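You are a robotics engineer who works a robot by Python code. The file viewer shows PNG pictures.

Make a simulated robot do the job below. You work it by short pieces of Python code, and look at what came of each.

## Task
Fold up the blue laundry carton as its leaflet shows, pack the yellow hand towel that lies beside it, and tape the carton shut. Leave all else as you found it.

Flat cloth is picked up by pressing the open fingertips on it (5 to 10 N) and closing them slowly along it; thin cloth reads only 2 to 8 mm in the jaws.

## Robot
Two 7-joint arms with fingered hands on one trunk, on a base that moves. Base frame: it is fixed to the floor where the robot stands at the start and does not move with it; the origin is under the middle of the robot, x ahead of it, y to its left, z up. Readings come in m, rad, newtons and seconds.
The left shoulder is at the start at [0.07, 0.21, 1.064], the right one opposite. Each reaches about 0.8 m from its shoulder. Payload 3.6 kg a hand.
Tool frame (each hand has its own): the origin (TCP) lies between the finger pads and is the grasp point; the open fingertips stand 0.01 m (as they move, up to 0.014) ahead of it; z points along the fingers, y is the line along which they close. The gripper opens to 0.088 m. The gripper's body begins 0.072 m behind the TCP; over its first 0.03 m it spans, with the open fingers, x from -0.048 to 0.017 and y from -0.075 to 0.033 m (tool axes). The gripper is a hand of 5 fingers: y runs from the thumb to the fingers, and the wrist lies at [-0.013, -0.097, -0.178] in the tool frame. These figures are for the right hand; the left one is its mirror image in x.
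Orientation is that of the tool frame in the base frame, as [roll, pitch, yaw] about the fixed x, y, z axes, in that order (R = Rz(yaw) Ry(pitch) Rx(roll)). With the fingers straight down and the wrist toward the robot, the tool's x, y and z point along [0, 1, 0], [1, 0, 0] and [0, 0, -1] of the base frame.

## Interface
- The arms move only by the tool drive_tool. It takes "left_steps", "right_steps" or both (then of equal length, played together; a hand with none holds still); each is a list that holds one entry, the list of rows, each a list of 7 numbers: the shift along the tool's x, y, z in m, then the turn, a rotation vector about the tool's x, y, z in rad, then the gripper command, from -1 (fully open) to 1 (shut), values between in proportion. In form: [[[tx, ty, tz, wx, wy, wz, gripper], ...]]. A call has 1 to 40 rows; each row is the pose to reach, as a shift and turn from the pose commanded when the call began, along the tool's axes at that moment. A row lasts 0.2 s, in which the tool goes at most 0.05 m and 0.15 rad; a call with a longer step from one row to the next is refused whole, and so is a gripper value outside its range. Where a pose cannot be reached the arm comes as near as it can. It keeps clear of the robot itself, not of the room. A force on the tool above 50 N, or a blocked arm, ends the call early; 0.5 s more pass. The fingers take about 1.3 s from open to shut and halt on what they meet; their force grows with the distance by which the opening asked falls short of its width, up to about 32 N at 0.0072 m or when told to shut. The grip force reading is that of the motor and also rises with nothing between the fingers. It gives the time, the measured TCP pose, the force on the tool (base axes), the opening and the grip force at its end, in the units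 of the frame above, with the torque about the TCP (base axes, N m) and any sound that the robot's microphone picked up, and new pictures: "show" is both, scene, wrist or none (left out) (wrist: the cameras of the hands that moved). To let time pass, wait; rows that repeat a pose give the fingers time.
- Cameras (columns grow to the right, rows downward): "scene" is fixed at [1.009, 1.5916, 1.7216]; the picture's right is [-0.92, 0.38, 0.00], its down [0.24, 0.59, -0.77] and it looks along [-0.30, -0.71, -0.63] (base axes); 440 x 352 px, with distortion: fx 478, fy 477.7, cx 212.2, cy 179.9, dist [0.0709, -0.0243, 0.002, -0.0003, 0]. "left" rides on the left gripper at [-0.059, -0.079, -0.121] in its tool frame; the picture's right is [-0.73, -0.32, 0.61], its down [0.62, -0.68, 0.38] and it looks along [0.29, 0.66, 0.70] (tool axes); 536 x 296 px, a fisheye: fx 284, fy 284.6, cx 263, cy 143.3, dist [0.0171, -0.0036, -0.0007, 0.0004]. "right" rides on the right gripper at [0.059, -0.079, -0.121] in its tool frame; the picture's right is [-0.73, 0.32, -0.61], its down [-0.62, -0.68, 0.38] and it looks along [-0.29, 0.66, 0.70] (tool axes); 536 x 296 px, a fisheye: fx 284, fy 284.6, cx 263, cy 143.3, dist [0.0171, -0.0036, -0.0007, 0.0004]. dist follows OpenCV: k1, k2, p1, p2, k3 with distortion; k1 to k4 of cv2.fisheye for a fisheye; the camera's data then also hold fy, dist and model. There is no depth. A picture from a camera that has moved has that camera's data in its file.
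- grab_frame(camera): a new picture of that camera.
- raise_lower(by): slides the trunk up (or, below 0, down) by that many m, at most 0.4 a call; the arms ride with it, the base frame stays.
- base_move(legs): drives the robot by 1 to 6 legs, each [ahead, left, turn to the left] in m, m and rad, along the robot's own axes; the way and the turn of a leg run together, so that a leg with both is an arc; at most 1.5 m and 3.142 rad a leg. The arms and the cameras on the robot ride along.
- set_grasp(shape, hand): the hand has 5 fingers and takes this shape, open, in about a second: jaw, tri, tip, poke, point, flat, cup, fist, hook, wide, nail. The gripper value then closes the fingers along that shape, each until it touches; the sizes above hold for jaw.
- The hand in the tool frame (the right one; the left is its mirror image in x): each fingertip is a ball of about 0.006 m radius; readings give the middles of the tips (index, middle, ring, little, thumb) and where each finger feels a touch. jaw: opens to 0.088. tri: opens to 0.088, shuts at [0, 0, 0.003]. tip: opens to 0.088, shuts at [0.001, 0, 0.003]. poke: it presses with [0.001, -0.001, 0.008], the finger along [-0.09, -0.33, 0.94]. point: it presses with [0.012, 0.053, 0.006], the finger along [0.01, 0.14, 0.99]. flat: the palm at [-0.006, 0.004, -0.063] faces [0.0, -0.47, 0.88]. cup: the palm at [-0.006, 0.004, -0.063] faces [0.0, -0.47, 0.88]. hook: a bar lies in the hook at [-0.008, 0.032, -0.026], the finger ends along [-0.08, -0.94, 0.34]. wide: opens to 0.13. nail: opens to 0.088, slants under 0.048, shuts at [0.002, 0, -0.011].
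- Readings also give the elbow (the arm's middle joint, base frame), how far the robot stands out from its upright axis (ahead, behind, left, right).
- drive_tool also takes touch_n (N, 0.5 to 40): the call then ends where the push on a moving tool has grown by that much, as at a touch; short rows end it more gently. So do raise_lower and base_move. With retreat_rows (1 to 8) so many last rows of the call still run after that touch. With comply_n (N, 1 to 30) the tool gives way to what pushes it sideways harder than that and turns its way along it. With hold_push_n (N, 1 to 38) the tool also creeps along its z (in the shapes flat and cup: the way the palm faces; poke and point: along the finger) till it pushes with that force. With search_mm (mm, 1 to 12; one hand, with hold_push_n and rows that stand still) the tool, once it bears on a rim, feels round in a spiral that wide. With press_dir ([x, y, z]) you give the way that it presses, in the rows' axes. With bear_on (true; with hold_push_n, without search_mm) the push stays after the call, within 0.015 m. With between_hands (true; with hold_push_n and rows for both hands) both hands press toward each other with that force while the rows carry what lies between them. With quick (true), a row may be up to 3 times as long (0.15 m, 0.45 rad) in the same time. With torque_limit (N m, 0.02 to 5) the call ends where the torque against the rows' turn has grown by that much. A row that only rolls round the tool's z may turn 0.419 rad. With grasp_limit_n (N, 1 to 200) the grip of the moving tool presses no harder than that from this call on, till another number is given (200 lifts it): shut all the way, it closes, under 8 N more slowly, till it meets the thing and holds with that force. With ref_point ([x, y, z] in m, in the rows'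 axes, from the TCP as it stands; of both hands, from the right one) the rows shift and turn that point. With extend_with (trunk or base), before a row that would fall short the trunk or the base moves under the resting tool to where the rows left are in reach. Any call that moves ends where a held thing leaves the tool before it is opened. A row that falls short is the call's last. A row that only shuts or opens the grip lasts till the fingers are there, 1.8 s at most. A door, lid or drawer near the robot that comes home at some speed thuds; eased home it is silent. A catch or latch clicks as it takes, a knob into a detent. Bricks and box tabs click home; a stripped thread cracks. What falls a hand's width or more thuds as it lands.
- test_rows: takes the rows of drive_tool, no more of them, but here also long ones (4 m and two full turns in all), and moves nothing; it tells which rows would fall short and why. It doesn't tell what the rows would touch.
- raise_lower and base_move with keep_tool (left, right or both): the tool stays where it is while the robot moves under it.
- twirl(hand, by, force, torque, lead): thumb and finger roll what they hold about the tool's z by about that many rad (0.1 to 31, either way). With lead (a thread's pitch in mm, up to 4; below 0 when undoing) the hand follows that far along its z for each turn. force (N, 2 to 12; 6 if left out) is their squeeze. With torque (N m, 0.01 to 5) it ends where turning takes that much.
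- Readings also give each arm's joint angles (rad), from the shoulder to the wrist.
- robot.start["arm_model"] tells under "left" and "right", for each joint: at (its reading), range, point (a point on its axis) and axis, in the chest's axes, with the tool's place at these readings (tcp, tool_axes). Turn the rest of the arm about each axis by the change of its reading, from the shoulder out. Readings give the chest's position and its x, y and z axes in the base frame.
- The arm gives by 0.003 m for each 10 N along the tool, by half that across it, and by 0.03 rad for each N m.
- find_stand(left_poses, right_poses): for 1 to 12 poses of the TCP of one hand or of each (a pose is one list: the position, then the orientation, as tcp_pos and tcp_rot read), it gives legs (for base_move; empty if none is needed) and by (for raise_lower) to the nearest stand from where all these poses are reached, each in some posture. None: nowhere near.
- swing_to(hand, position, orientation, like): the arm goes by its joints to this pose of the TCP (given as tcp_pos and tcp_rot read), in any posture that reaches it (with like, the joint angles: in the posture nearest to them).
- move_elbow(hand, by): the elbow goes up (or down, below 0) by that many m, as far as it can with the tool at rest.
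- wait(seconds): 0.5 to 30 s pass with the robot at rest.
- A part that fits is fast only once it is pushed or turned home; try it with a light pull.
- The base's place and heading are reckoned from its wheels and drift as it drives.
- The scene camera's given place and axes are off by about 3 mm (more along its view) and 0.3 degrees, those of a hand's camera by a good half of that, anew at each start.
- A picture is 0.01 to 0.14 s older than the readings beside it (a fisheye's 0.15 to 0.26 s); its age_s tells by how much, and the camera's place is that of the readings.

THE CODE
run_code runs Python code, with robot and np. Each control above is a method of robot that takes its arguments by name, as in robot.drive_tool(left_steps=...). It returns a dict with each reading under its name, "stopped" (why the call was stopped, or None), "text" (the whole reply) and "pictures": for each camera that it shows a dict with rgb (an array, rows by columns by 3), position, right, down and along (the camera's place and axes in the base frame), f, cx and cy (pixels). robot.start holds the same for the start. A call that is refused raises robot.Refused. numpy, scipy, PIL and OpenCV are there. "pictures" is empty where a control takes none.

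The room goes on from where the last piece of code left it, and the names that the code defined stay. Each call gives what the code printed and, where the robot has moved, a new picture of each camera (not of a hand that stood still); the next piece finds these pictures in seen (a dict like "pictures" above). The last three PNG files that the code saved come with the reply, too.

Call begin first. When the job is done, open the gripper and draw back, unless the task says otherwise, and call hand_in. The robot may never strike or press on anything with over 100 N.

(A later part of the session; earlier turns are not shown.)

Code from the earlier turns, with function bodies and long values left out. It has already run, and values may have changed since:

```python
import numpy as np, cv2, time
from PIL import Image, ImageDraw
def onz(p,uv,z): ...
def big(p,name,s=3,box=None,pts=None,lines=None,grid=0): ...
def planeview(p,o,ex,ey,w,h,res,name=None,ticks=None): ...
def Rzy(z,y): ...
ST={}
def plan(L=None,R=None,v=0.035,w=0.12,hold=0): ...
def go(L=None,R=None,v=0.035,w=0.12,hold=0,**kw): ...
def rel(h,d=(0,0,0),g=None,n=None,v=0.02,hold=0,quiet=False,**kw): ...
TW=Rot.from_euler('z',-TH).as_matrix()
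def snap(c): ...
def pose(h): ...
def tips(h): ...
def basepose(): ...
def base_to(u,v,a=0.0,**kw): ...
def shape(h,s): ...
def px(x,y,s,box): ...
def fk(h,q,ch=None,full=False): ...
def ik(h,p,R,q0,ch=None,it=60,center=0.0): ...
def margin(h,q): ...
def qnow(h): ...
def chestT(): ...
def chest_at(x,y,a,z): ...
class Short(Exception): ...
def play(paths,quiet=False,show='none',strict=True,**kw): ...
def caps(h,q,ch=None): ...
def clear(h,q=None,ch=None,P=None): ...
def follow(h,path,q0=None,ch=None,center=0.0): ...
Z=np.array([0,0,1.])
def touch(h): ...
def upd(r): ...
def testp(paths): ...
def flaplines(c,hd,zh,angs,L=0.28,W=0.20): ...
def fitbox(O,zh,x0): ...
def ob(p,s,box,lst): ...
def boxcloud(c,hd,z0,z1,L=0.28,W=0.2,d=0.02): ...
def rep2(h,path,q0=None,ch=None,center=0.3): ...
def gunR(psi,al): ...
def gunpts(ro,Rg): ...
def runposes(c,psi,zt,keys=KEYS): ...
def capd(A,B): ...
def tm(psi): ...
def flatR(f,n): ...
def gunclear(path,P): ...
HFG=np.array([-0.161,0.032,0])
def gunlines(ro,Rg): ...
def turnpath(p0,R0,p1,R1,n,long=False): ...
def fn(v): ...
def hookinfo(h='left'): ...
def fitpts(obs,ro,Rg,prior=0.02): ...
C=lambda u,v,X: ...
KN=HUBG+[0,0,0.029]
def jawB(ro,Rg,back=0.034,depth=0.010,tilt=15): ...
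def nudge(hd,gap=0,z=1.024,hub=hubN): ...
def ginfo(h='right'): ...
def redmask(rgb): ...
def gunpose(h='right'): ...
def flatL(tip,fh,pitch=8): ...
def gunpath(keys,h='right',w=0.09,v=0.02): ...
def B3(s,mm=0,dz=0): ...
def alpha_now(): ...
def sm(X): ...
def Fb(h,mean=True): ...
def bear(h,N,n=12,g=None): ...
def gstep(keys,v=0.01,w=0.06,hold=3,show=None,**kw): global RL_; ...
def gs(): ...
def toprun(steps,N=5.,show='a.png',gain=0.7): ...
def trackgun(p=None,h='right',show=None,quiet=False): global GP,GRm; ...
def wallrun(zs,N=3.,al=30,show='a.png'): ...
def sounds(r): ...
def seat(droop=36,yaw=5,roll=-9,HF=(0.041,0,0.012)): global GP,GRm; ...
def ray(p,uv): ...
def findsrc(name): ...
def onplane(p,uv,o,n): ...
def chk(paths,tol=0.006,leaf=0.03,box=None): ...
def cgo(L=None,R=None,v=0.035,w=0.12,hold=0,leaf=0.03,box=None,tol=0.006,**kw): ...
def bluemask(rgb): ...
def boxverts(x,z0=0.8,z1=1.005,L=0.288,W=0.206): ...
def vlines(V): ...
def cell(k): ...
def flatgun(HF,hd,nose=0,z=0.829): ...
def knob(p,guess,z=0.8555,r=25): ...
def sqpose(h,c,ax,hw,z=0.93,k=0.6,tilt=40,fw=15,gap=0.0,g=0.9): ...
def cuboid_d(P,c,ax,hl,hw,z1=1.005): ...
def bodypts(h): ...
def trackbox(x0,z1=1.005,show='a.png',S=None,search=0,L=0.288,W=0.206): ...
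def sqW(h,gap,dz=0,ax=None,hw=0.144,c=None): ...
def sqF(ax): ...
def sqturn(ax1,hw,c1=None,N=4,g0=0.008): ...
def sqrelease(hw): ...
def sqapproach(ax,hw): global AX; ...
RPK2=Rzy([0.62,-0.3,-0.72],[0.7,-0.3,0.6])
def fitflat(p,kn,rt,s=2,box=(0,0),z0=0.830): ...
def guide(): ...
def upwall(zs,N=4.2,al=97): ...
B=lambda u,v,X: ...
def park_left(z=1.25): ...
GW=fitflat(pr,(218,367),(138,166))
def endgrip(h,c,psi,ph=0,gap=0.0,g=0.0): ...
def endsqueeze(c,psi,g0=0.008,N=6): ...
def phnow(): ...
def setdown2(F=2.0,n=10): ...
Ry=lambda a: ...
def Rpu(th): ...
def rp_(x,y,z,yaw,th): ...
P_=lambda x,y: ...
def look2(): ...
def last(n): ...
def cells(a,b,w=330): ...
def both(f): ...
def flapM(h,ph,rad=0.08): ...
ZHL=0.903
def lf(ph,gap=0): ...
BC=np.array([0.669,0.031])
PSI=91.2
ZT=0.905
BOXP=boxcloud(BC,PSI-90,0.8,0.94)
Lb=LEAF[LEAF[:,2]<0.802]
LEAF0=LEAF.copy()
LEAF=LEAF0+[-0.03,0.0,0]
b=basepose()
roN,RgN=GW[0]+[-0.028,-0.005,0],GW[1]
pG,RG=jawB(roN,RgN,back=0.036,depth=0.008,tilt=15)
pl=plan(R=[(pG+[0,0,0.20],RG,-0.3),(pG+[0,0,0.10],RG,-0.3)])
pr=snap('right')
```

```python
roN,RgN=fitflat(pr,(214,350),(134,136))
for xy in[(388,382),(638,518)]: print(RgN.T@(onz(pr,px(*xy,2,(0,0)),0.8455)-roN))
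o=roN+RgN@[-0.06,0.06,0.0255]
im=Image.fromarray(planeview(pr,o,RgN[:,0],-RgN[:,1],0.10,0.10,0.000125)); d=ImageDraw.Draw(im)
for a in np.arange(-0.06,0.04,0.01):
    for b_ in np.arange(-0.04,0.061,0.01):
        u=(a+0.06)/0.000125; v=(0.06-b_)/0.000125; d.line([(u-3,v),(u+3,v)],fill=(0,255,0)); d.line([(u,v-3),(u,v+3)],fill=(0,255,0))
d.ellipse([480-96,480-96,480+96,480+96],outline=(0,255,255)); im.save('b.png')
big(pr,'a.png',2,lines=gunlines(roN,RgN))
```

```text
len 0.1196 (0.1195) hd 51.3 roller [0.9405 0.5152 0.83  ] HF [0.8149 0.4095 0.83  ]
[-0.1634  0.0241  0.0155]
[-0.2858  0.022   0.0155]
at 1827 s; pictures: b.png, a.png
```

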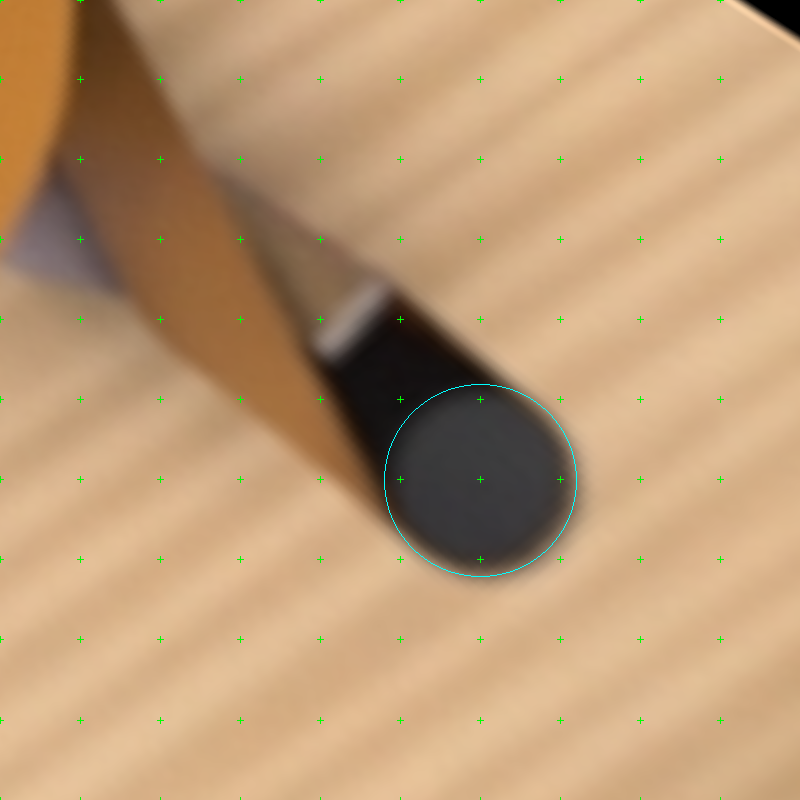

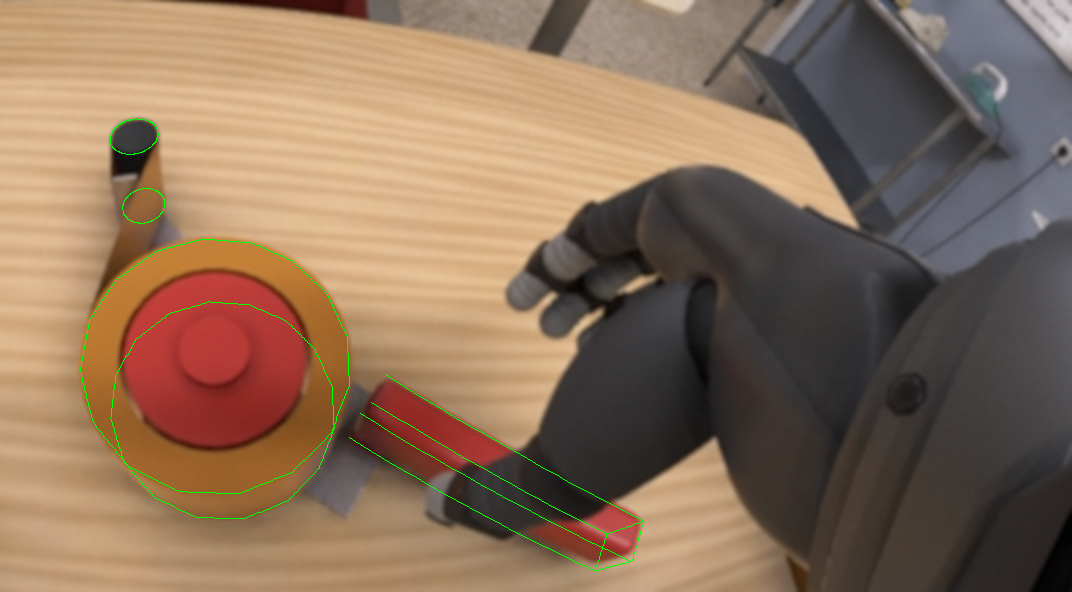

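```python
pG,RG=jawB(roN,RgN,back=0.033,depth=0.008,tilt=15); print(pG,(pG+np.array(ST['right_fingertips'])@RG.T)[:,2])
go(R=[(pG+[0,0,0.05],RG,-0.3)],v=0.02,quiet=True); go(R=[(pG,RG,-0.3)],v=0.006,hold=1); print(tips('right'))
pr=snap('right'); big(pr,'a.png',2,lines=gunlines(roN,RgN))
```

```text
[0.7943 0.3837 0.822 ] [0.8195 0.8151 0.8152 0.8236 0.8188]
t=1832.2
  R p=[0.7945 0.3845 0.8224] y=[ 0.78 -0.62  0.  ] z=[ 0.16  0.2  -0.97] F=[ 0.4  0.2 -0.1] w=0.0598 gf=0.2 q=[ 0.7  0.4 -1.2  1.1  0.1 -0.9  1.8]
[[0.8253 0.3676 0.82  ]
 [0.8162 0.3574 0.8156]
 [0.8078 0.3449 0.8158]
 [0.7989 0.3329 0.8242]
 [0.7676 0.4067 0.8191]]
at 1832 s; pictures: scene, right, a.png
```

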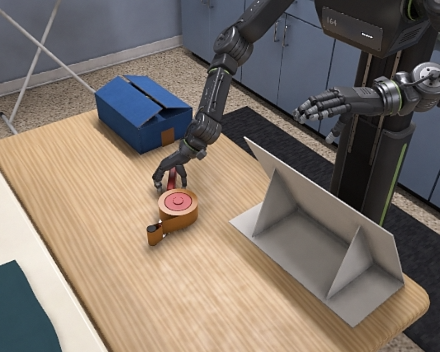

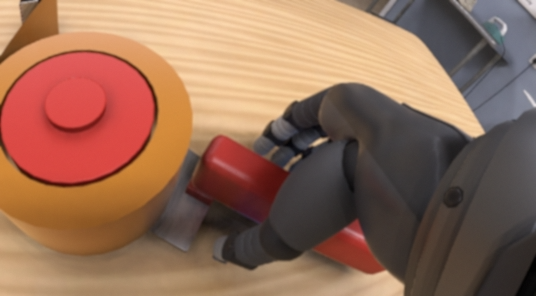

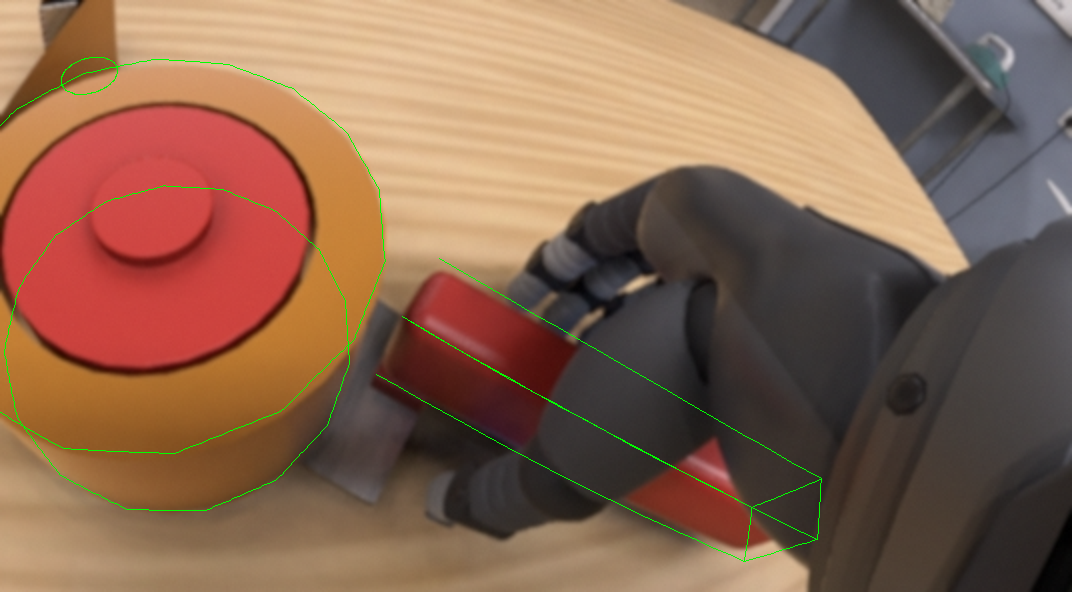

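```python
rel('right',g=1,hold=3,grasp_limit_n=200,quiet=True); ginfo()
p,R=pose('right'); GP=R.T@(roN-p); GRm=R.T@RgN
ims=[]
for k in range(7):
    rel('right',(0,0,0.015),v=0.004,hold=3,quiet=True); o,R=trackgun(); ims.append(snap('right')['rgb']); print('    low %.3f'%gunpts(o,R)[:,2].min(),(TW@np.array(ST['right_mean force'])).round(1),ST['right_width'])
    if k>=3 and gunpts(o,R)[:,2].min()>0.812: break
    if (GP+GRm@HFG)[0]>0.052: break
ginfo(); Image.fromarray(np.vstack(ims[-3:])).save('a.png')
```

```text
w 0.0098 gf 31.9 F [-0.4  0.2 -0.3] M [ 0.02 -0.05  0.11] 
  touch [[0.0051, 0.0083, 0.0042], [-0.0084, 0.0076, 0.0031], [-0.0228, 0.0059, -0.0001], [-0.0354, 0.0048, -0.0097], [0.0008, -0.0144, 0.0032]] 
  tips [[0.0051, 0.0105, 0.003], [-0.0081, 0.0092, 0.003], [-0.0227, 0.0105, -0.0001], [-0.036, 0.0084, -0.0093], [0.0004, -0.0176, 0.0036]]
  trk 0.0003/17 hand: droop 19.7 yaw 5.2 roll -1.1 HF [0.036 0.    0.004] | roller s 0.4678 m 0.2937 z -0.0747 alpha 173.2 skew 4.8 lean 84.8
    low 0.800 [-0.3  0.6 -3. ] 0.0093
  trk 0.0003/18 hand: droop 23.7 yaw 5.3 roll -1.1 HF [ 0.035 -0.     0.005] | roller s 0.4650 m 0.2905 z -0.0739 alpha 167.2 skew 7.9 lean 80.7
    low 0.801 [-0.1  0.2 -2.9] 0.0094
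  trk 0.0003/21 hand: droop 28.9 yaw 4.4 roll -1.8 HF [ 0.034 -0.001  0.008] | roller s 0.4663 m 0.2881 z -0.0744 alpha 160.8 skew 12.2 lean 75.7
    low 0.800 [ 0.4  0.2 -3.6] 0.0092
  trk 0.0003/23 hand: droop 33.8 yaw 3.1 roll -3.3 HF [ 0.031 -0.002  0.011] | roller s 0.4669 m 0.2839 z -0.0753 alpha 155.0 skew 16.8 lean 70.7
    low 0.800 [-0.1  0.2 -3.3] 0.0091
  trk 0.0004/25 hand: droop 38.3 yaw 0.1 roll -5.3 HF [ 0.032 -0.003  0.012] | roller s 0.4704 m 0.2735 z -0.0742 alpha 150.5 skew 21.4 lean 66.0
    low 0.802 [-0.  -0.1 -3.3] 0.0091
  trk 0.0005/25 hand: droop 40.6 yaw 1.5 roll -3.2 HF [0.032 0.    0.014] | roller s 0.4636 m 0.2758 z -0.0680 alpha 146.8 skew 22.1 lean 63.6
    low 0.809 [-0.3  0.3 -4.1] 0.0091
  trk 0.0006/25 hand: droop 41.0 yaw 2.8 roll -1.8 HF [0.032 0.001 0.016] | roller s 0.4594 m 0.2797 z -0.0560 alpha 145.8 skew 21.4 lean 63.4
    low 0.821 [ 0.4  0.2 -3.8] 0.0091
 w 0.0091 gf 31.9 F [-0.1  0.3 -4.2] M [-0.32  0.12  0.01] 
  touch [[0.0053, 0.0075, 0.0036], [-0.0102, 0.0083, 0.0027], [-0.0203, 0.0071, -0.0049], None, [-0.0007, -0.0147, 0.0019]] 
  tips [[0.0057, 0.0112, 0.0041], [-0.0101, 0.0109, 0.0033], [-0.0231, 0.0071, 0.0003], [-0.0373, 0.0077, -0.0109], [0.0003, -0.0175, 0.0022]]
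at 1849 s; pictures: scene, right, a.png
```

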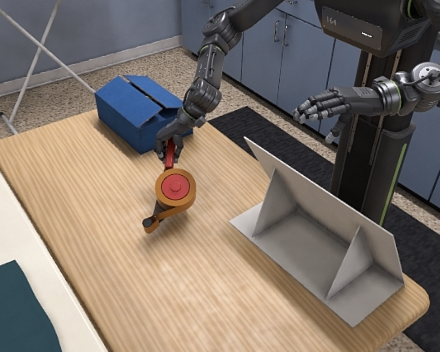

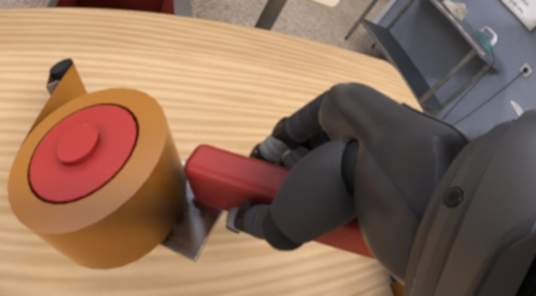

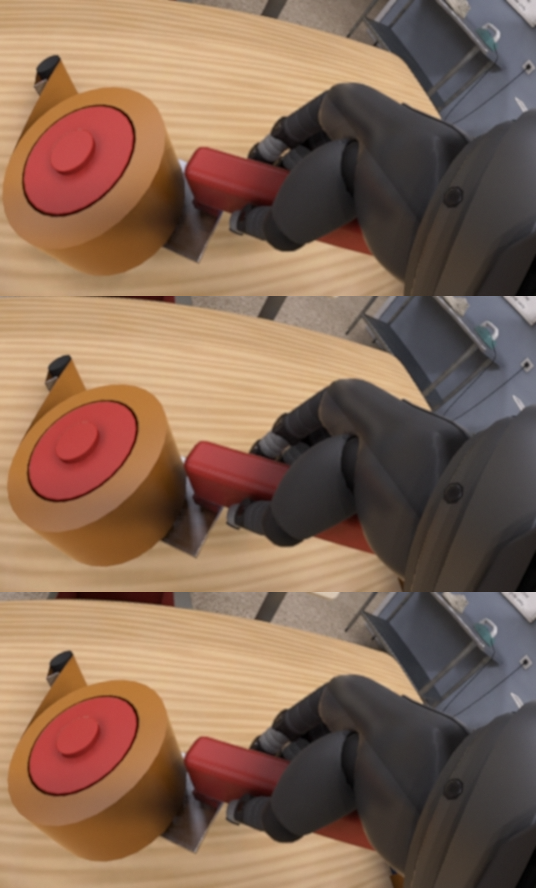

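```python
ro,Rg=gunpose()
path=gunpath([(ro+[0,0,0.02],Rg),(np.array([0.84,0.41,0.90]),gunR(85,100))]); print(len(path),gunclear(path,BOXP),gunclear(path,LEAF),min(gunpts(p+R@GP,R@GRm)[:,2].min() for p,R,_ in path))
chk({'right':path},box=0.03)
if testp({'right':path}):
    for a in range(0,len(path),7):
        play({'right':path[a:a+7]},quiet=True); o,R=trackgun(show='a.png'); print('   low %.3f'%gunpts(o,R)[:,2].min(),ST['right_width'])
        if (GP+GRm@HFG)[0]>0.052 or gunpts(o,R)[:,2].min()<0.815: break
ginfo()
```

```text
27 0.125 0.122 0.83111187496043
right err 0.000 0.000 marg 0.17 leaf 0.113 box 0.135 qend [ 0.9   0.91 -1.05  1.59  1.47 -0.44 -1.32]
27 rows: every row is in reach
  trk 0.0003/25 hand: droop 40.9 yaw 2.6 roll -3.3 HF [ 0.033 -0.002  0.013] | roller s 0.4453 m 0.2573 z -0.0252 alpha 143.5 skew 37.7 lean 52.1
   low 0.850 0.0097
  trk 0.0003/13 hand: droop 40.7 yaw 2.3 roll -3.6 HF [ 0.032 -0.003  0.014] | roller s 0.4179 m 0.2260 z -0.0216 alpha 131.8 skew 44.0 lean 31.1
   low 0.859 0.0097
  trk 0.0005/25 hand: droop 40.7 yaw 4.1 roll 0.1 HF [0.033 0.001 0.014] | roller s 0.3996 m 0.2009 z -0.0102 alpha 117.1 skew 30.3 lean 13.8
   low 0.880 0.0094
  trk 0.0003/24 hand: droop 41.0 yaw 4.1 roll -0.0 HF [ 0.032 -0.001  0.012] | roller s 0.3784 m 0.1780 z 0.0000 alpha 101.8 skew 7.9 lean 0.4
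   low 0.901 0.0091
 w 0.0091 gf 31.9 F [-0.3 -0.2 -3.9] M [ 0.07 -0.05 -0.01] 
  touch [[0.0057, 0.0084, 0.0043], [-0.0096, 0.0082, 0.0033], [-0.0219, 0.0066, -0.0065], None, [0.0018, -0.0135, 0.002]] 
  tips [[0.0065, 0.0108, 0.0042], [-0.0103, 0.0121, 0.0029], [-0.0228, 0.0062, -0.0001], [-0.0373, 0.0077, -0.0109], [0.0009, -0.0165, 0.0024]]
at 1862 s; pictures: scene, right, a.png
```

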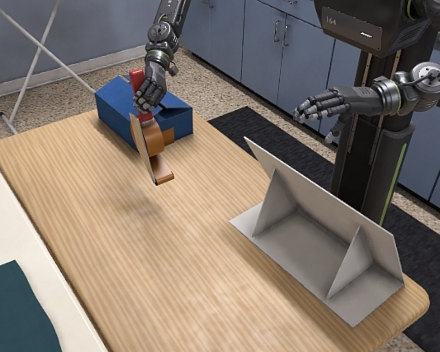

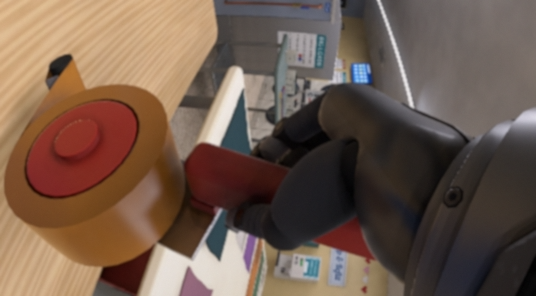

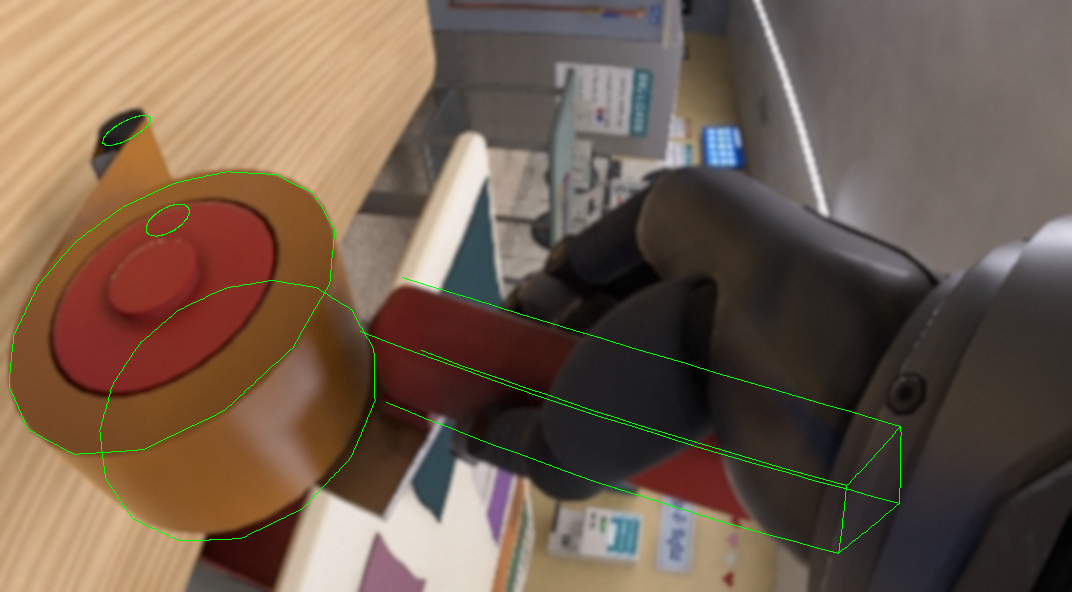

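```python
ro,Rg=gunpose()
play(chk({'right':gunpath([(np.array([0.82,0.38,1.00]),gunR(PSI,98))],v=0.02)}),quiet=True); trackgun()
base_to(0.14,0.26,0); trackgun()
path=gunpath([(B3(-0.10,0.03,0.09),gunR(PSI,98)),(B3(-0.20,0,0.07),gunR(PSI,98))],v=0.02); chk({'right':path}); print(gunclear(path,BOXP))
if testp({'right':path}): play({'right':path},quiet=True)
trackgun(show='a.png'); print(qnow('right').round(2),chestT()[0],pose('left')[0])
```

```text
right err 0.000 0.000 marg 0.47 leaf 0.232 box 0.197 qend [ 1.31  1.06 -1.31  1.65 -1.28  0.59  1.61]
  trk 0.0004/25 hand: droop 39.6 yaw 1.6 roll -1.2 HF [ 0.033 -0.004  0.013] | roller s 0.3370 m 0.1535 z 0.0912 alpha 95.2 skew -1.5 lean 1.2
t=1868.5
  L p=[0.7052 0.5178 1.2408] y=[ 0.67 -0.3   0.68] z=[ 0.61 -0.3  -0.73] F=[ 0.3 -1.  -0.1] w=0.0812 gf=0.1 q=[ 0.8  1.5 -0.9  2.2  0.4 -0.3  1.1]
  R p=[0.7895 0.0286 1.1862] y=[-0.01  1.    0.07] z=[ 0.75  0.05 -0.66] F=[-1.2  0.7 -3.6] w=0.0096 gf=32.2 q=[ 2.1  0.9 -2.4  1.7  0.   0.3  0.7]
  right_touch: [[0.006, 0.0081, 0.004], [-0.0061, 0.0077, 0.0028], [-0.0214, 0.0073, -0.0058], [-0.0329, 0.0068, -0.0166], [0.0006, -0.0136, 0.0012]]
base [ 0.1409  0.258  -0.015 ]
  trk 0.0004/25 hand: droop 38.9 yaw 2.3 roll -1.8 HF [ 0.033 -0.001  0.014] | roller s 0.0456 m 0.1027 z 0.0911 alpha 96.2 skew -1.3 lean 2.0
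right err 0.000 0.000 marg 0.46 leaf 0.539 box 0.241 qend [ 0.77  1.5  -0.91  1.36 -0.46  0.95  0.65]
0.046
15 rows: every row is in reach
  trk 0.0004/25 hand: droop 40.3 yaw 3.7 roll -1.3 HF [ 0.033 -0.002  0.013] | roller s -0.1952 m 0.0028 z 0.0725 alpha 99.4 skew 0.2 lean -1.5
[ 1.85  1.51 -2.06  1.37 -0.34  0.93  0.59] [0.1911 0.2622 1.3452] [0.7052 0.5183 1.2408]
at 1874 s; pictures: scene, right, left, a.png
```

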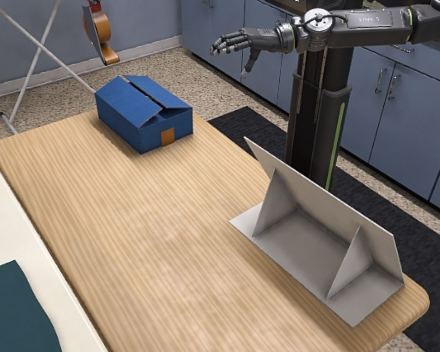

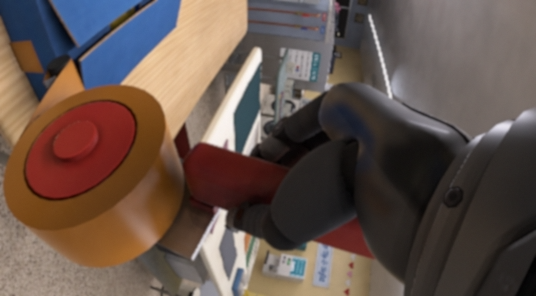

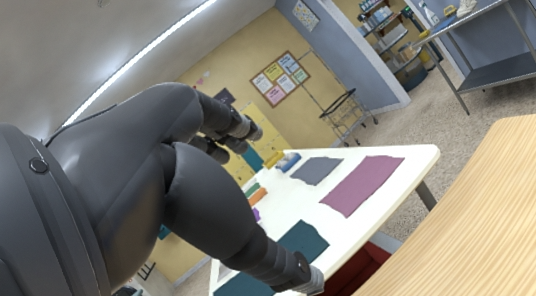

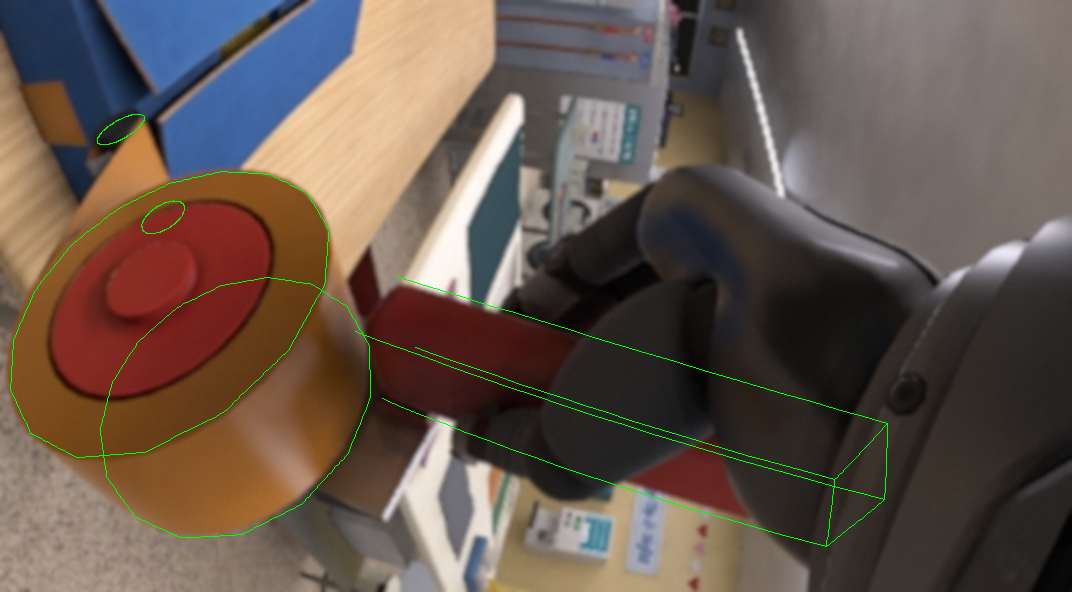

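```python
KE=[(-0.20,0.07,98),(-0.19,-0.055,98),(-0.157,-0.055,98),(-0.15,0.012,93),(-0.11,0.012,86),(-0.07,0.012,80),(-0.02,0.012,74),(0.03,0.012,68),(0.055,0.012,60),(0.08,0.012,50),(0.10,0.012,42),(0.12,0.012,35),(0.15,0.012,22),(0.157,0,15),(0.157,-0.055,15)]
P=runposes(BC,PSI,ZT,KE); b=basepose()
for zc in (1.25,1.345):
    ch=chest_at(b[0],b[1],b[2],zc)
    for q0 in (qnow('right'),qnow('right')*[1,1,1,1,0,-1,0]+[0,0,0,0,2.6,0,-2.4]):
        o=follow('right',P,q0,ch,0.5); print(zc,[float(round(margin('right',x[0]),2) if x[1]<0.002 else -round(x[1],2)) for x in o]); print(np.array([x[0] for x in o])[[0,2,5,7,9,11,14]].round(2))
testp({'right':[(p,R,1) for p,R in P]});
```

```text
1.25 [0.3, 0.48, 0.59, 0.57, 0.65, 0.52, 0.41, 0.33, 0.23, 0.17, 0.16, 0.14, -0.0, -0.03, -0.03]
[[ 1.49  1.43 -1.38  1.28 -0.67  1.12  0.95]
 [ 0.94  1.41 -1.14  1.42 -0.55  0.83  0.72]
 [ 1.22  1.33 -1.15  2.   -1.6   0.8   1.8 ]
 [ 1.49  0.93 -1.44  2.13 -2.11  1.09  2.39]
 [ 1.8   0.4  -1.86  1.96 -2.14  1.24  2.69]
 [ 1.88 -0.07 -2.06  1.63 -1.96  1.27  2.71]
 [ 1.44 -0.37 -2.15  1.09 -2.18  1.38  2.45]]
1.25 [0.24, 0.23, 0.3, 0.36, 0.51, 0.51, 0.41, 0.38, 0.31, 0.27, 0.23, 0.17, -0.0, -0.03, -0.03]
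[[ 1.05  1.39 -0.82  1.28  2.34 -1.17 -2.13]
 [ 0.28  1.1  -0.06  1.42  1.99 -1.11 -2.12]
 [ 0.96  1.29 -0.84  2.    1.5  -0.89 -1.35]
 [ 1.6   0.93 -1.57  2.13  1.05 -1.02 -0.71]
 [ 1.91  0.36 -1.98  1.96  1.05 -1.15 -0.39]
 [ 1.92 -0.09 -2.1   1.63  1.21 -1.24 -0.41]
 [ 1.44 -0.37 -2.15  1.09  0.97 -1.38 -0.69]]
1.345 [0.43, 0.5, 0.62, 0.71, 0.73, 0.56, 0.45, 0.33, 0.21, 0.12, 0.1, 0.09, -0.01, -0.03, -0.03]
[[ 1.21  1.41 -1.35  1.26 -0.5   0.98  0.69]
 [ 0.75  1.28 -1.13  1.26 -0.42  0.79  0.45]
 [ 0.92  1.29 -1.11  1.95 -1.75  0.61  1.76]
 [ 0.99  0.87 -1.17  2.09 -2.4   1.09  2.29]
 [ 1.45  0.41 -1.78  1.9  -2.45  1.29  2.66]
 [ 1.56 -0.07 -2.05  1.52 -2.25  1.33  2.72]
 [ 0.93 -0.37 -1.79  0.75 -2.83  1.38  2.23]]
1.345 [0.25, 0.22, 0.3, 0.4, 0.59, 0.56, 0.45, 0.42, 0.31, 0.23, 0.19, 0.13, -0.01, -0.03, -0.03]
[[ 0.46  1.22 -0.25  1.26  2.17 -1.17 -2.22]
 [ 0.24  0.92 -0.05  1.26  1.91 -1.12 -2.33]
 [ 0.57  1.2  -0.67  1.95  1.34 -0.75 -1.43]
 [ 1.19  0.91 -1.41  2.09  0.76 -0.99 -0.73]
 [ 1.61  0.36 -1.96  1.9   0.75 -1.18 -0.35]
 [ 1.61 -0.09 -2.1   1.52  0.93 -1.28 -0.39]
 [ 0.87 -0.37 -1.67  0.73  0.18 -1.38 -0.96]]
15 rows: right hand would fall short: row 14, 15 (row 14: joint 2, 6 at its end (1 is at the shoulder); short by 0.034 m and 0.105 rad; no clear posture reaches the last pose from here; it does with the base 0.0 m ahead and 0.1 to the left; it does with the tool turned by [0.175, 0.244, 0.419] rad about the base axes; with extend_with the robot looks for a place from which the rows are in reach)
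right fingertips at the last pose, as now bent (base frame): [[0.579, 0.505, 0.915], [0.585, 0.517, 0.917], [0.59, 0.53, 0.926], [0.585, 0.546, 0.926], [0.582, 0.504, 0.943]]
at 1876 s; pictures: scene
```

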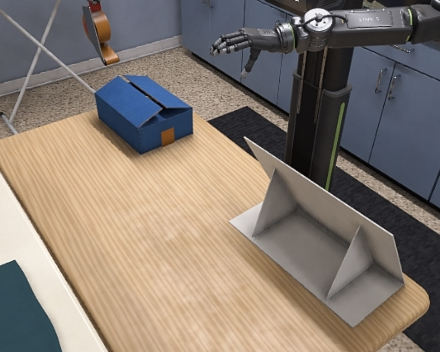

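```python
ch1=chest_at(b[0],b[1],b[2],1.30); ch2=chest_at(0.13,0.37,0,1.25)
KE2=KE[7:]; P2=runposes(BC,PSI,ZT,KE2); o1=follow('right',P[:9],None,ch1,0.5); o2=follow('right',P2,o1[7][0],ch2,0.5)
print([float(round(margin('right',x[0]),2) if x[1]<0.002 else -round(x[1],2)) for x in o2],min(clear('right',x[0],ch2) for x in o2),gunclear(P2,LEAF))
for fh in (-30,-40,-50,-60):
    q0=np.array([0.3,-0.1,-0.9,1.8,-0.4,-1.2,0.6]); s=''
    q1,e,a=ik('left',*flatL(B3(0.04,0.022,0.007),fh),q0,ch1,60,0.5); s+='%.2f/%.3f '%(margin('left',q1),e)+str([float(round(capd(caps('left',q1,ch1),caps('right',x[0],ch1)),2)) for x in o1[2:7]])
    q2,e,a=ik('left',*flatL(B3(0.02,-0.06,0.007),fh),q1,ch2,60,0.5); s+=' %.2f/%.3f '%(margin('left',q2),e)+str([float(round(capd(caps('left',q2,ch2),caps('right',x[0],ch2)),2)) for x in o2])
    print(fh,s,q1.round(1),q2.round(1),clear('left',q1,ch1),clear('left',q2,ch2),fk('left',q2,ch2,True)[2][3].round(2))
```

```text
[0.45, 0.33, 0.21, 0.15, 0.12, 0.08, 0.03, 0.03] 0.098 0.115
-30 0.43/0.000 [0.25, 0.27, 0.23, 0.19, 0.15] 0.06/0.000 [0.18, 0.15, 0.14, 0.13, 0.13, 0.11, 0.1, 0.08] [ 0.5  0.  -1.2  1.4 -0.3 -0.8  0.9] [ 0.5 -0.3 -1.4  1.2 -0.4 -1.   1.1] 0.239 0.24 [0.35 0.45 1.01]
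-40 0.51/0.000 [0.26, 0.28, 0.23, 0.19, 0.15] 0.17/0.000 [0.17, 0.15, 0.12, 0.12, 0.11, 0.09, 0.07, 0.06] [ 0.5  0.1 -1.1  1.4 -0.1 -0.7  0.7] [ 0.6 -0.2 -1.4  1.3 -0.2 -0.9  1. ] 0.224 0.209 [0.37 0.49 1.01]
-50 0.57/0.000 [0.27, 0.28, 0.24, 0.2, 0.16] 0.26/0.000 [0.15, 0.14, 0.12, 0.1, 0.09, 0.07, 0.05, 0.03] [ 0.5  0.2 -1.2  1.4  0.3 -0.5  0.3] [ 0.7 -0.1 -1.4  1.3  0.  -0.8  0.8] 0.209 0.188 [0.39 0.51 1.02]
-60 0.62/0.000 [0.27, 0.29, 0.24, 0.2, 0.16] 0.31/0.000 [0.14, 0.12, 0.1, 0.09, 0.07, 0.05, 0.03, -0.0] [ 0.7  0.2 -1.2  1.3  0.8 -0.4 -0.1] [ 0.7 -0.1 -1.4  1.3  0.3 -0.6  0.5] 0.186 0.176 [0.41 0.53 1.03]
at 1876 s; pictures: none, as the robot has not moved
```

```python
FH=-40
cgo(L=[([0.66,0.33,1.20],None,-1)],quiet=True)
r=upd(robot.raise_lower(by=float(1.31-chestT()[0][2]))); trackgun()
shape('left','flat')
pL,RL=flatL(B3(0.07,0.01,0.17),FH); q,e,a=ik('left',pL,RL,np.array([0.6,0.1,-1.1,1.6,-0.1,-0.9,0.7]),None,60,0.5); print(q.round(2),e,qnow('left').round(2))
qs=np.linspace(qnow('left'),q,9); print([(fk('left',x)[0].round(2).tolist(),float(clear('left',x)),float(round(capd(caps('left',x),caps('right',qnow('right'))),2))) for x in qs])
pa=plan(L=[(pL,RL,-1)]); rep2('left',pa['left']); testp(pa)
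```

```text
left err 0.000 0.000 marg 0.09 leaf 0.190 box 0.316 qend [ 0.66  0.86 -0.88  2.42  0.02 -0.98  1.04]
  trk 0.0003/25 hand: droop 41.2 yaw 4.1 roll -1.5 HF [ 0.034 -0.002  0.013] | roller s -0.1943 m 0.0053 z 0.0385 alpha 99.8 skew 0.1 lean -2.4
[ 0.86  0.33 -1.35  2.    0.16 -1.12  0.93] 4.99969017674018e-06 [ 0.7   0.89 -0.94  2.41 -0.02 -0.96  1.11]
[([0.66, 0.33, 1.17], 0.225, 0.3), ([0.66, 0.31, 1.15], 0.218, 0.3), ([0.66, 0.29, 1.13], 0.209, 0.3), ([0.66, 0.27, 1.11], 0.201, 0.3), ([0.66, 0.24, 1.09], 0.19, 0.29), ([0.65, 0.22, 1.07], 0.181, 0.28), ([0.64, 0.19, 1.06], 0.172, 0.27), ([0.63, 0.17, 1.04], 0.165, 0.26), ([0.61, 0.14, 1.03], 0.162, 0.25)]
left err 0.000 0.000 marg 0.13 leaf 0.161 box 0.100 qend [ 0.87  0.33 -1.36  2.    0.16 -1.12  0.94]
7 rows: every row is in reach
at 1883 s; pictures: scene, right, left
```

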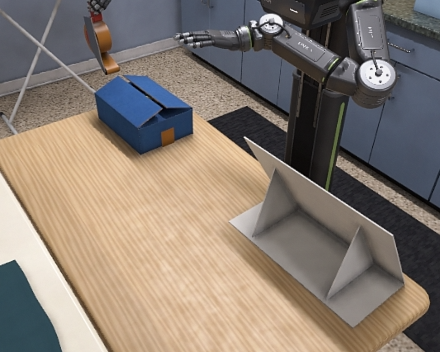

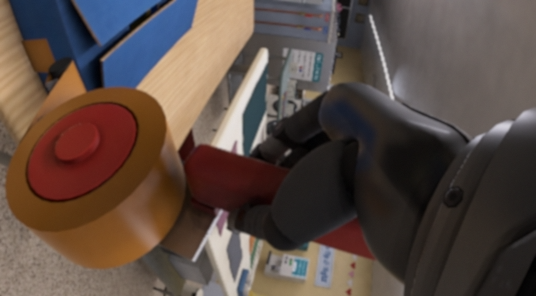

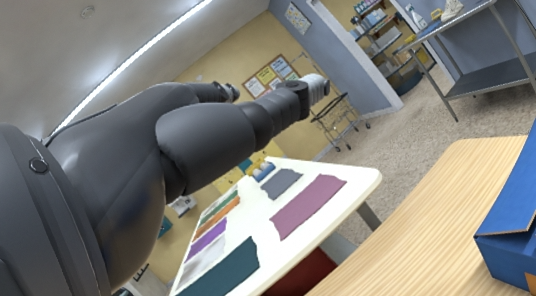

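```python
pL,RL=flatL(B3(0.12,0.0,0.17),FH); cgo(L=[(pL,RL,-1)])
pl=snap('left'); pr=snap('right'); LN_=flaplines(BC,PSI-90,ZHL+0.002,dict(near=69,far=69))+vlines(boxverts([BC[0],BC[1],PSI],z1=0.902))
big(pl,'a.png',3,box=(200,0,536,296),lines=LN_,grid=20); big(pr,'b.png',5,box=(0,0,220,130),lines=LN_,grid=20)
```

```text
left err 0.000 0.000 marg 0.12 leaf 0.175 box 0.103 qend [ 0.82  0.49 -1.32  2.14  0.17 -1.1   0.91]
t=1884.4
  L p=[0.6037 0.1965 1.03  ] y=[ 0.72 -0.6   0.35] z=[ 0.27 -0.22 -0.94] F=[-0.4 -0.   0.5] w=0.0001 gf=0.1 q=[ 0.8  0.5 -1.3  2.2  0.2 -1.1  0.9]
  right_touch: [[0.0044, 0.0081, 0.0042], [-0.0113, 0.0069, 0.0031], [-0.0221, 0.007, -0.0056], -, [-0.0012, -0.0145, 0.0026]]
at 1884 s; pictures: scene, left, a.png, b.png
```

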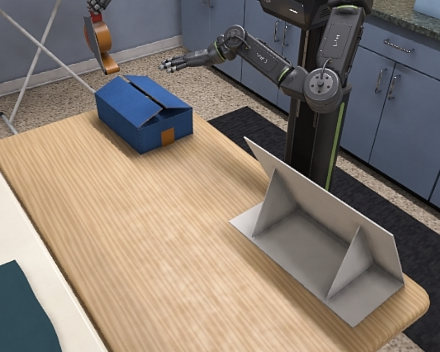

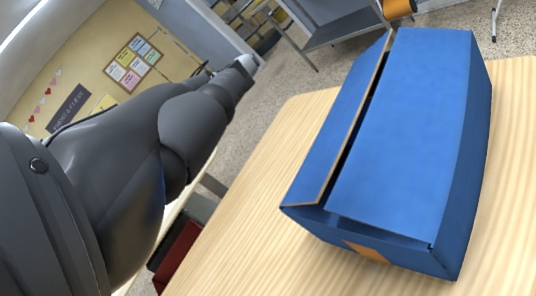

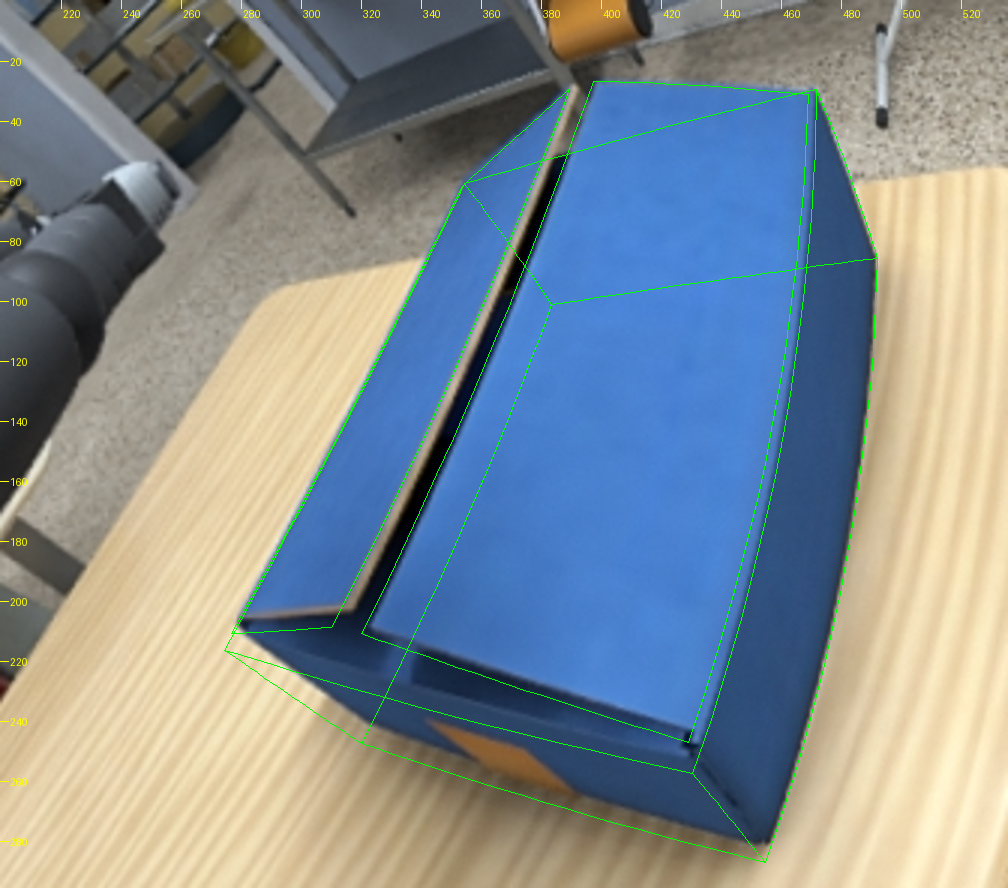

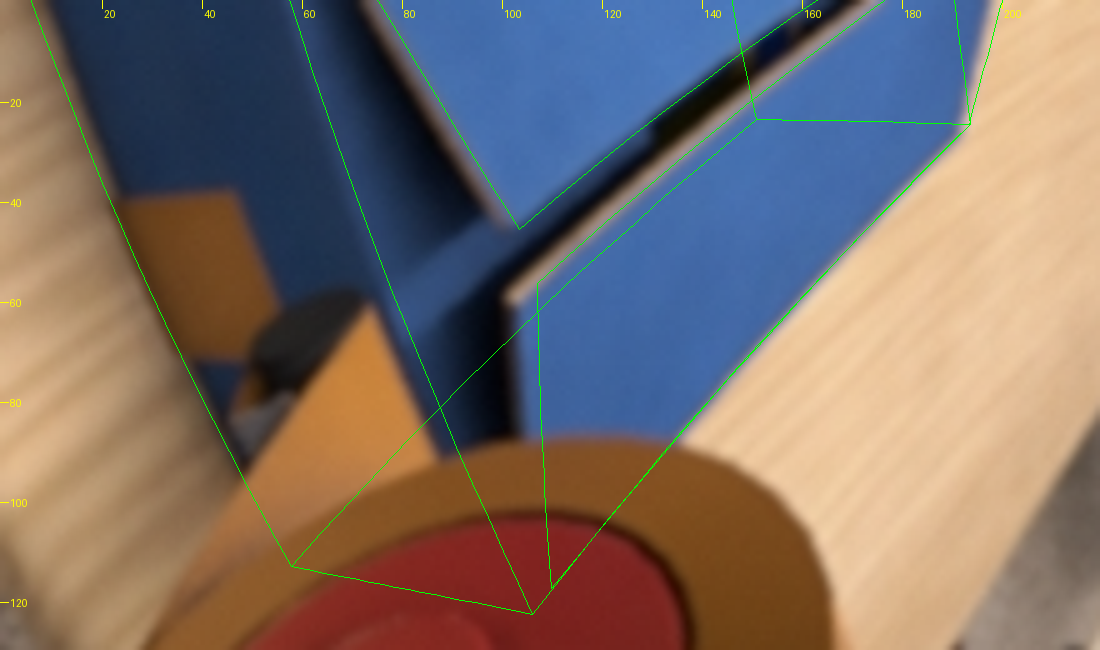

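```python
O=ob(pl,3,(200,0),[(594,82,'NRt'),(371,627,'NLt'),(574,86,'FRt'),(351,610,'FLt'),(768,843,'NLb'),(877,257,'NRb'),(240,624,'FLh'),(694,738,'NLh'),(812,91,'NRh')])+ob(pr,5,(0,0),[(510,228,'NRt'),(510,298,'FRt'),(965,122,'FLh')])
X=fitbox(O,0.9045,[0.669,0.031,1.2,0,69,69,89,89])
BC=X[:2].copy(); PSI=90+X[2]; BX=np.array([*BC,PSI]); BOXP=boxcloud(BC,PSI-90,0.8,0.905); print(BX)
for uv in[(425,720),(520,742),(575,795),(478,765)]: print(sm(onplane(pl,px(*uv,3,(200,0)),B3(0.142),tm(PSI)[0])))
for uv in[(122,203),(235,190),(190,360)]: print(sm(onplane(pr,px(*uv,5,(0,0)),B3(-0.142),tm(PSI)[0])))
```

```text
[ 0.6684  0.0255  1.3868 -1.2388 69.1857 69.9453 89.     89.    ] res [1.2 0.4 1.1 0.2 0.5 0.9 1.2 2.6 2.1 1.8 0.4 1.3]
[ 0.6684  0.0255 91.3868]
[0.142, 0.0289, -0.0501]
[0.142, -0.0195, -0.0451]
[0.142, -0.013, -0.1111]
[0.142, 0.0358, -0.1062]
[-0.142, -0.0226, -0.0931]
[-0.142, -0.0238, -0.0411]
[-0.142, 0.0256, -0.0951]
at 1884 s; pictures: none, as the robot has not moved
```

```python
ZT=0.905; t,m=tm(PSI)
pL,RL=flatL(B3(0.04,0.024,0.055),FH); cgo(L=[(pL,RL,-1)],v=0.02,quiet=True); print([sm(x) for x in tips('left')])
pL,RL=flatL(B3(0.04,0.024,0.014),FH); go(L=[(pL,RL,-1)],v=0.005,hold=3,quiet=True); print(Fb('left'),[sm(x) if x else None for x in touch('left')])
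bear('left',11,20); upd(robot.wait(seconds=0.6)); print(Fb('left'),[sm(x) for x in tips('left')])
ps=snap('scene'); pr=snap('right'); bl=vlines(boxverts(BX,z1=ZT))+[(B3(-0.14),B3(0.14))]
big(ps,'b.png',7,box=(75,20,225,165)); big(pr,'a.png',5,box=(0,0,220,130),lines=bl)
```

```text
left err 0.000 0.000 marg 0.34 leaf 0.175 box 0.021 qend [ 0.55  0.15 -1.22  1.61 -0.07 -0.83  0.76]
[[0.0285, 0.0052, 0.0583], [0.0387, 0.024, 0.0519], [0.0553, 0.0317, 0.0574], [0.0843, 0.0275, 0.0604], [0.0366, -0.0384, 0.0648]]
[-0.7  1.8  3.5] [[0.0315, 0.0014, 0.018], [0.0369, 0.0255, 0.011], None, None, None]
None [-0.8  2.9  6.3] [-0.5  1.6  9.8] [0.0825, -0.0392, -0.0457] [[0.0315, 0.0034, 0.0], [0.0379, 0.0256, 0.0], [0.0568, 0.032, -0.001], None, None]
[-0.8  2.8 11. ] [[0.0308, 0.0041, 0.0031], [0.0384, 0.0251, 0.0032], [0.0578, 0.0309, 0.0027], [0.0859, 0.0269, 0.0053], [0.0379, -0.0389, 0.0093]]
at 1895 s; pictures: scene, left, b.png, a.png
```

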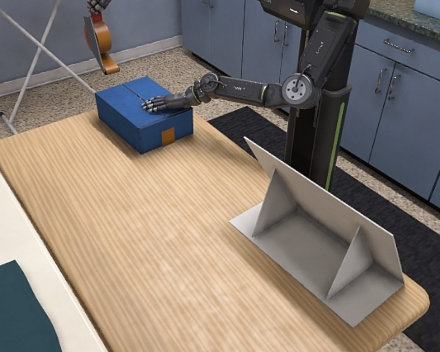

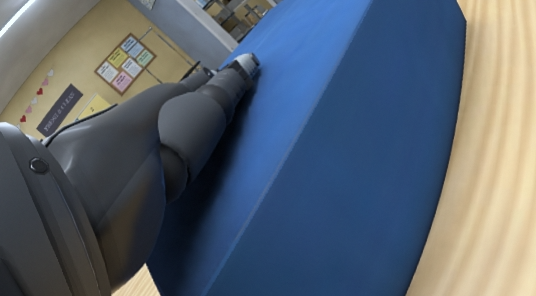

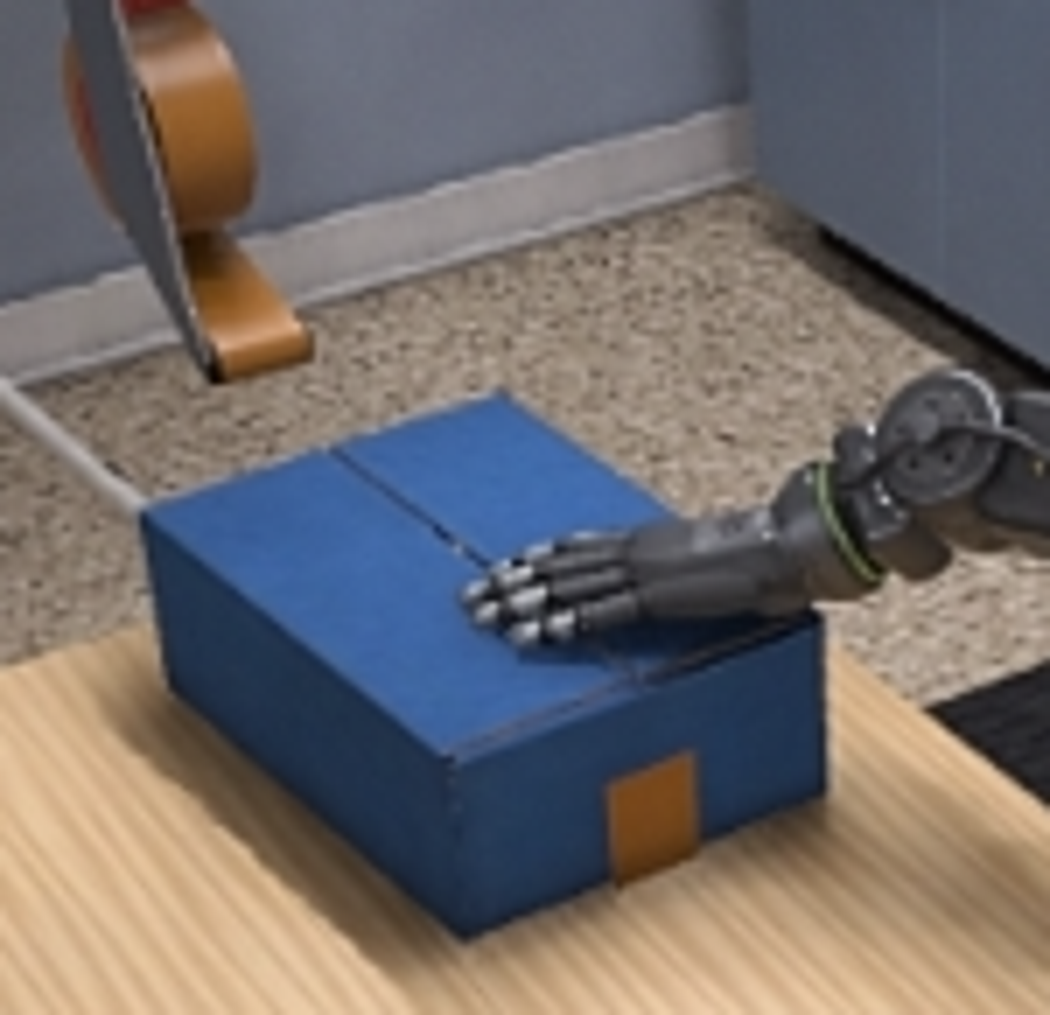

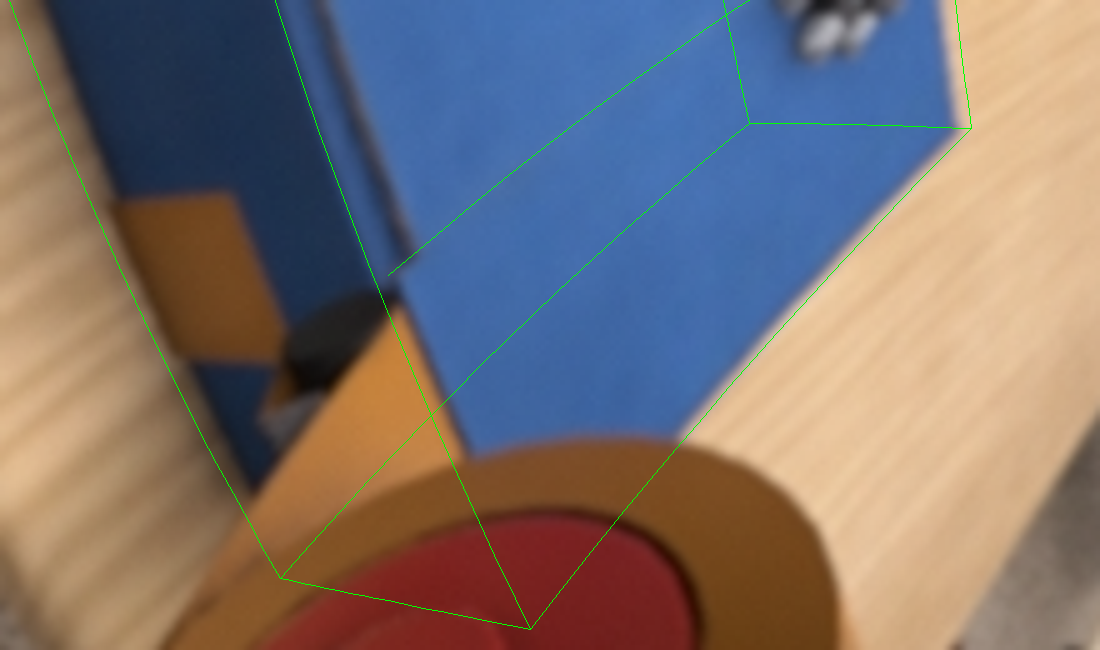

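```python
p,R=pose('left')
go(L=[(p+0.012*Z,R,-1),(p+0.012*Z-0.014*m,R,-1),(p+0.003*Z-0.014*m,R,-1)],v=0.005,hold=2,quiet=True); print(Fb('left'))
bear('left',12,18); upd(robot.wait(seconds=0.6)); print(Fb('left'),[sm(x) for x in tips('left')])
ps=snap('scene'); pr=snap('right'); trackgun(pr)
big(ps,'b.png',7,box=(75,20,225,165)); big(pr,'a.png',5,box=(0,0,220,130),lines=bl+gunlines(*gunpose())[8:])
```

```text
[1.2 2.3 6.5]
None [ 1.4  2.2 11.3] [ 0.7  2.2 12.2] [0.0833, -0.0513, -0.047] [[0.0328, -0.0106, 0.0], [0.0393, 0.0116, -0.002], [0.0591, 0.0191, 0.0], None, None]
[ 0.1  2.7 12.9] [[0.0325, -0.0069, 0.0022], [0.0403, 0.012, 0.0017], [0.0585, 0.0186, 0.0029], [0.0866, 0.0157, 0.0048], [0.0392, -0.0513, 0.007]]
  trk 0.0004/25 hand: droop 41.9 yaw 5.0 roll -1.7 HF [ 0.033 -0.001  0.013] | roller s -0.1869 m 0.0067 z 0.0392 alpha 100.6 skew 0.2 lean -3.0
at 1902 s; pictures: scene, left, b.png, a.png
```

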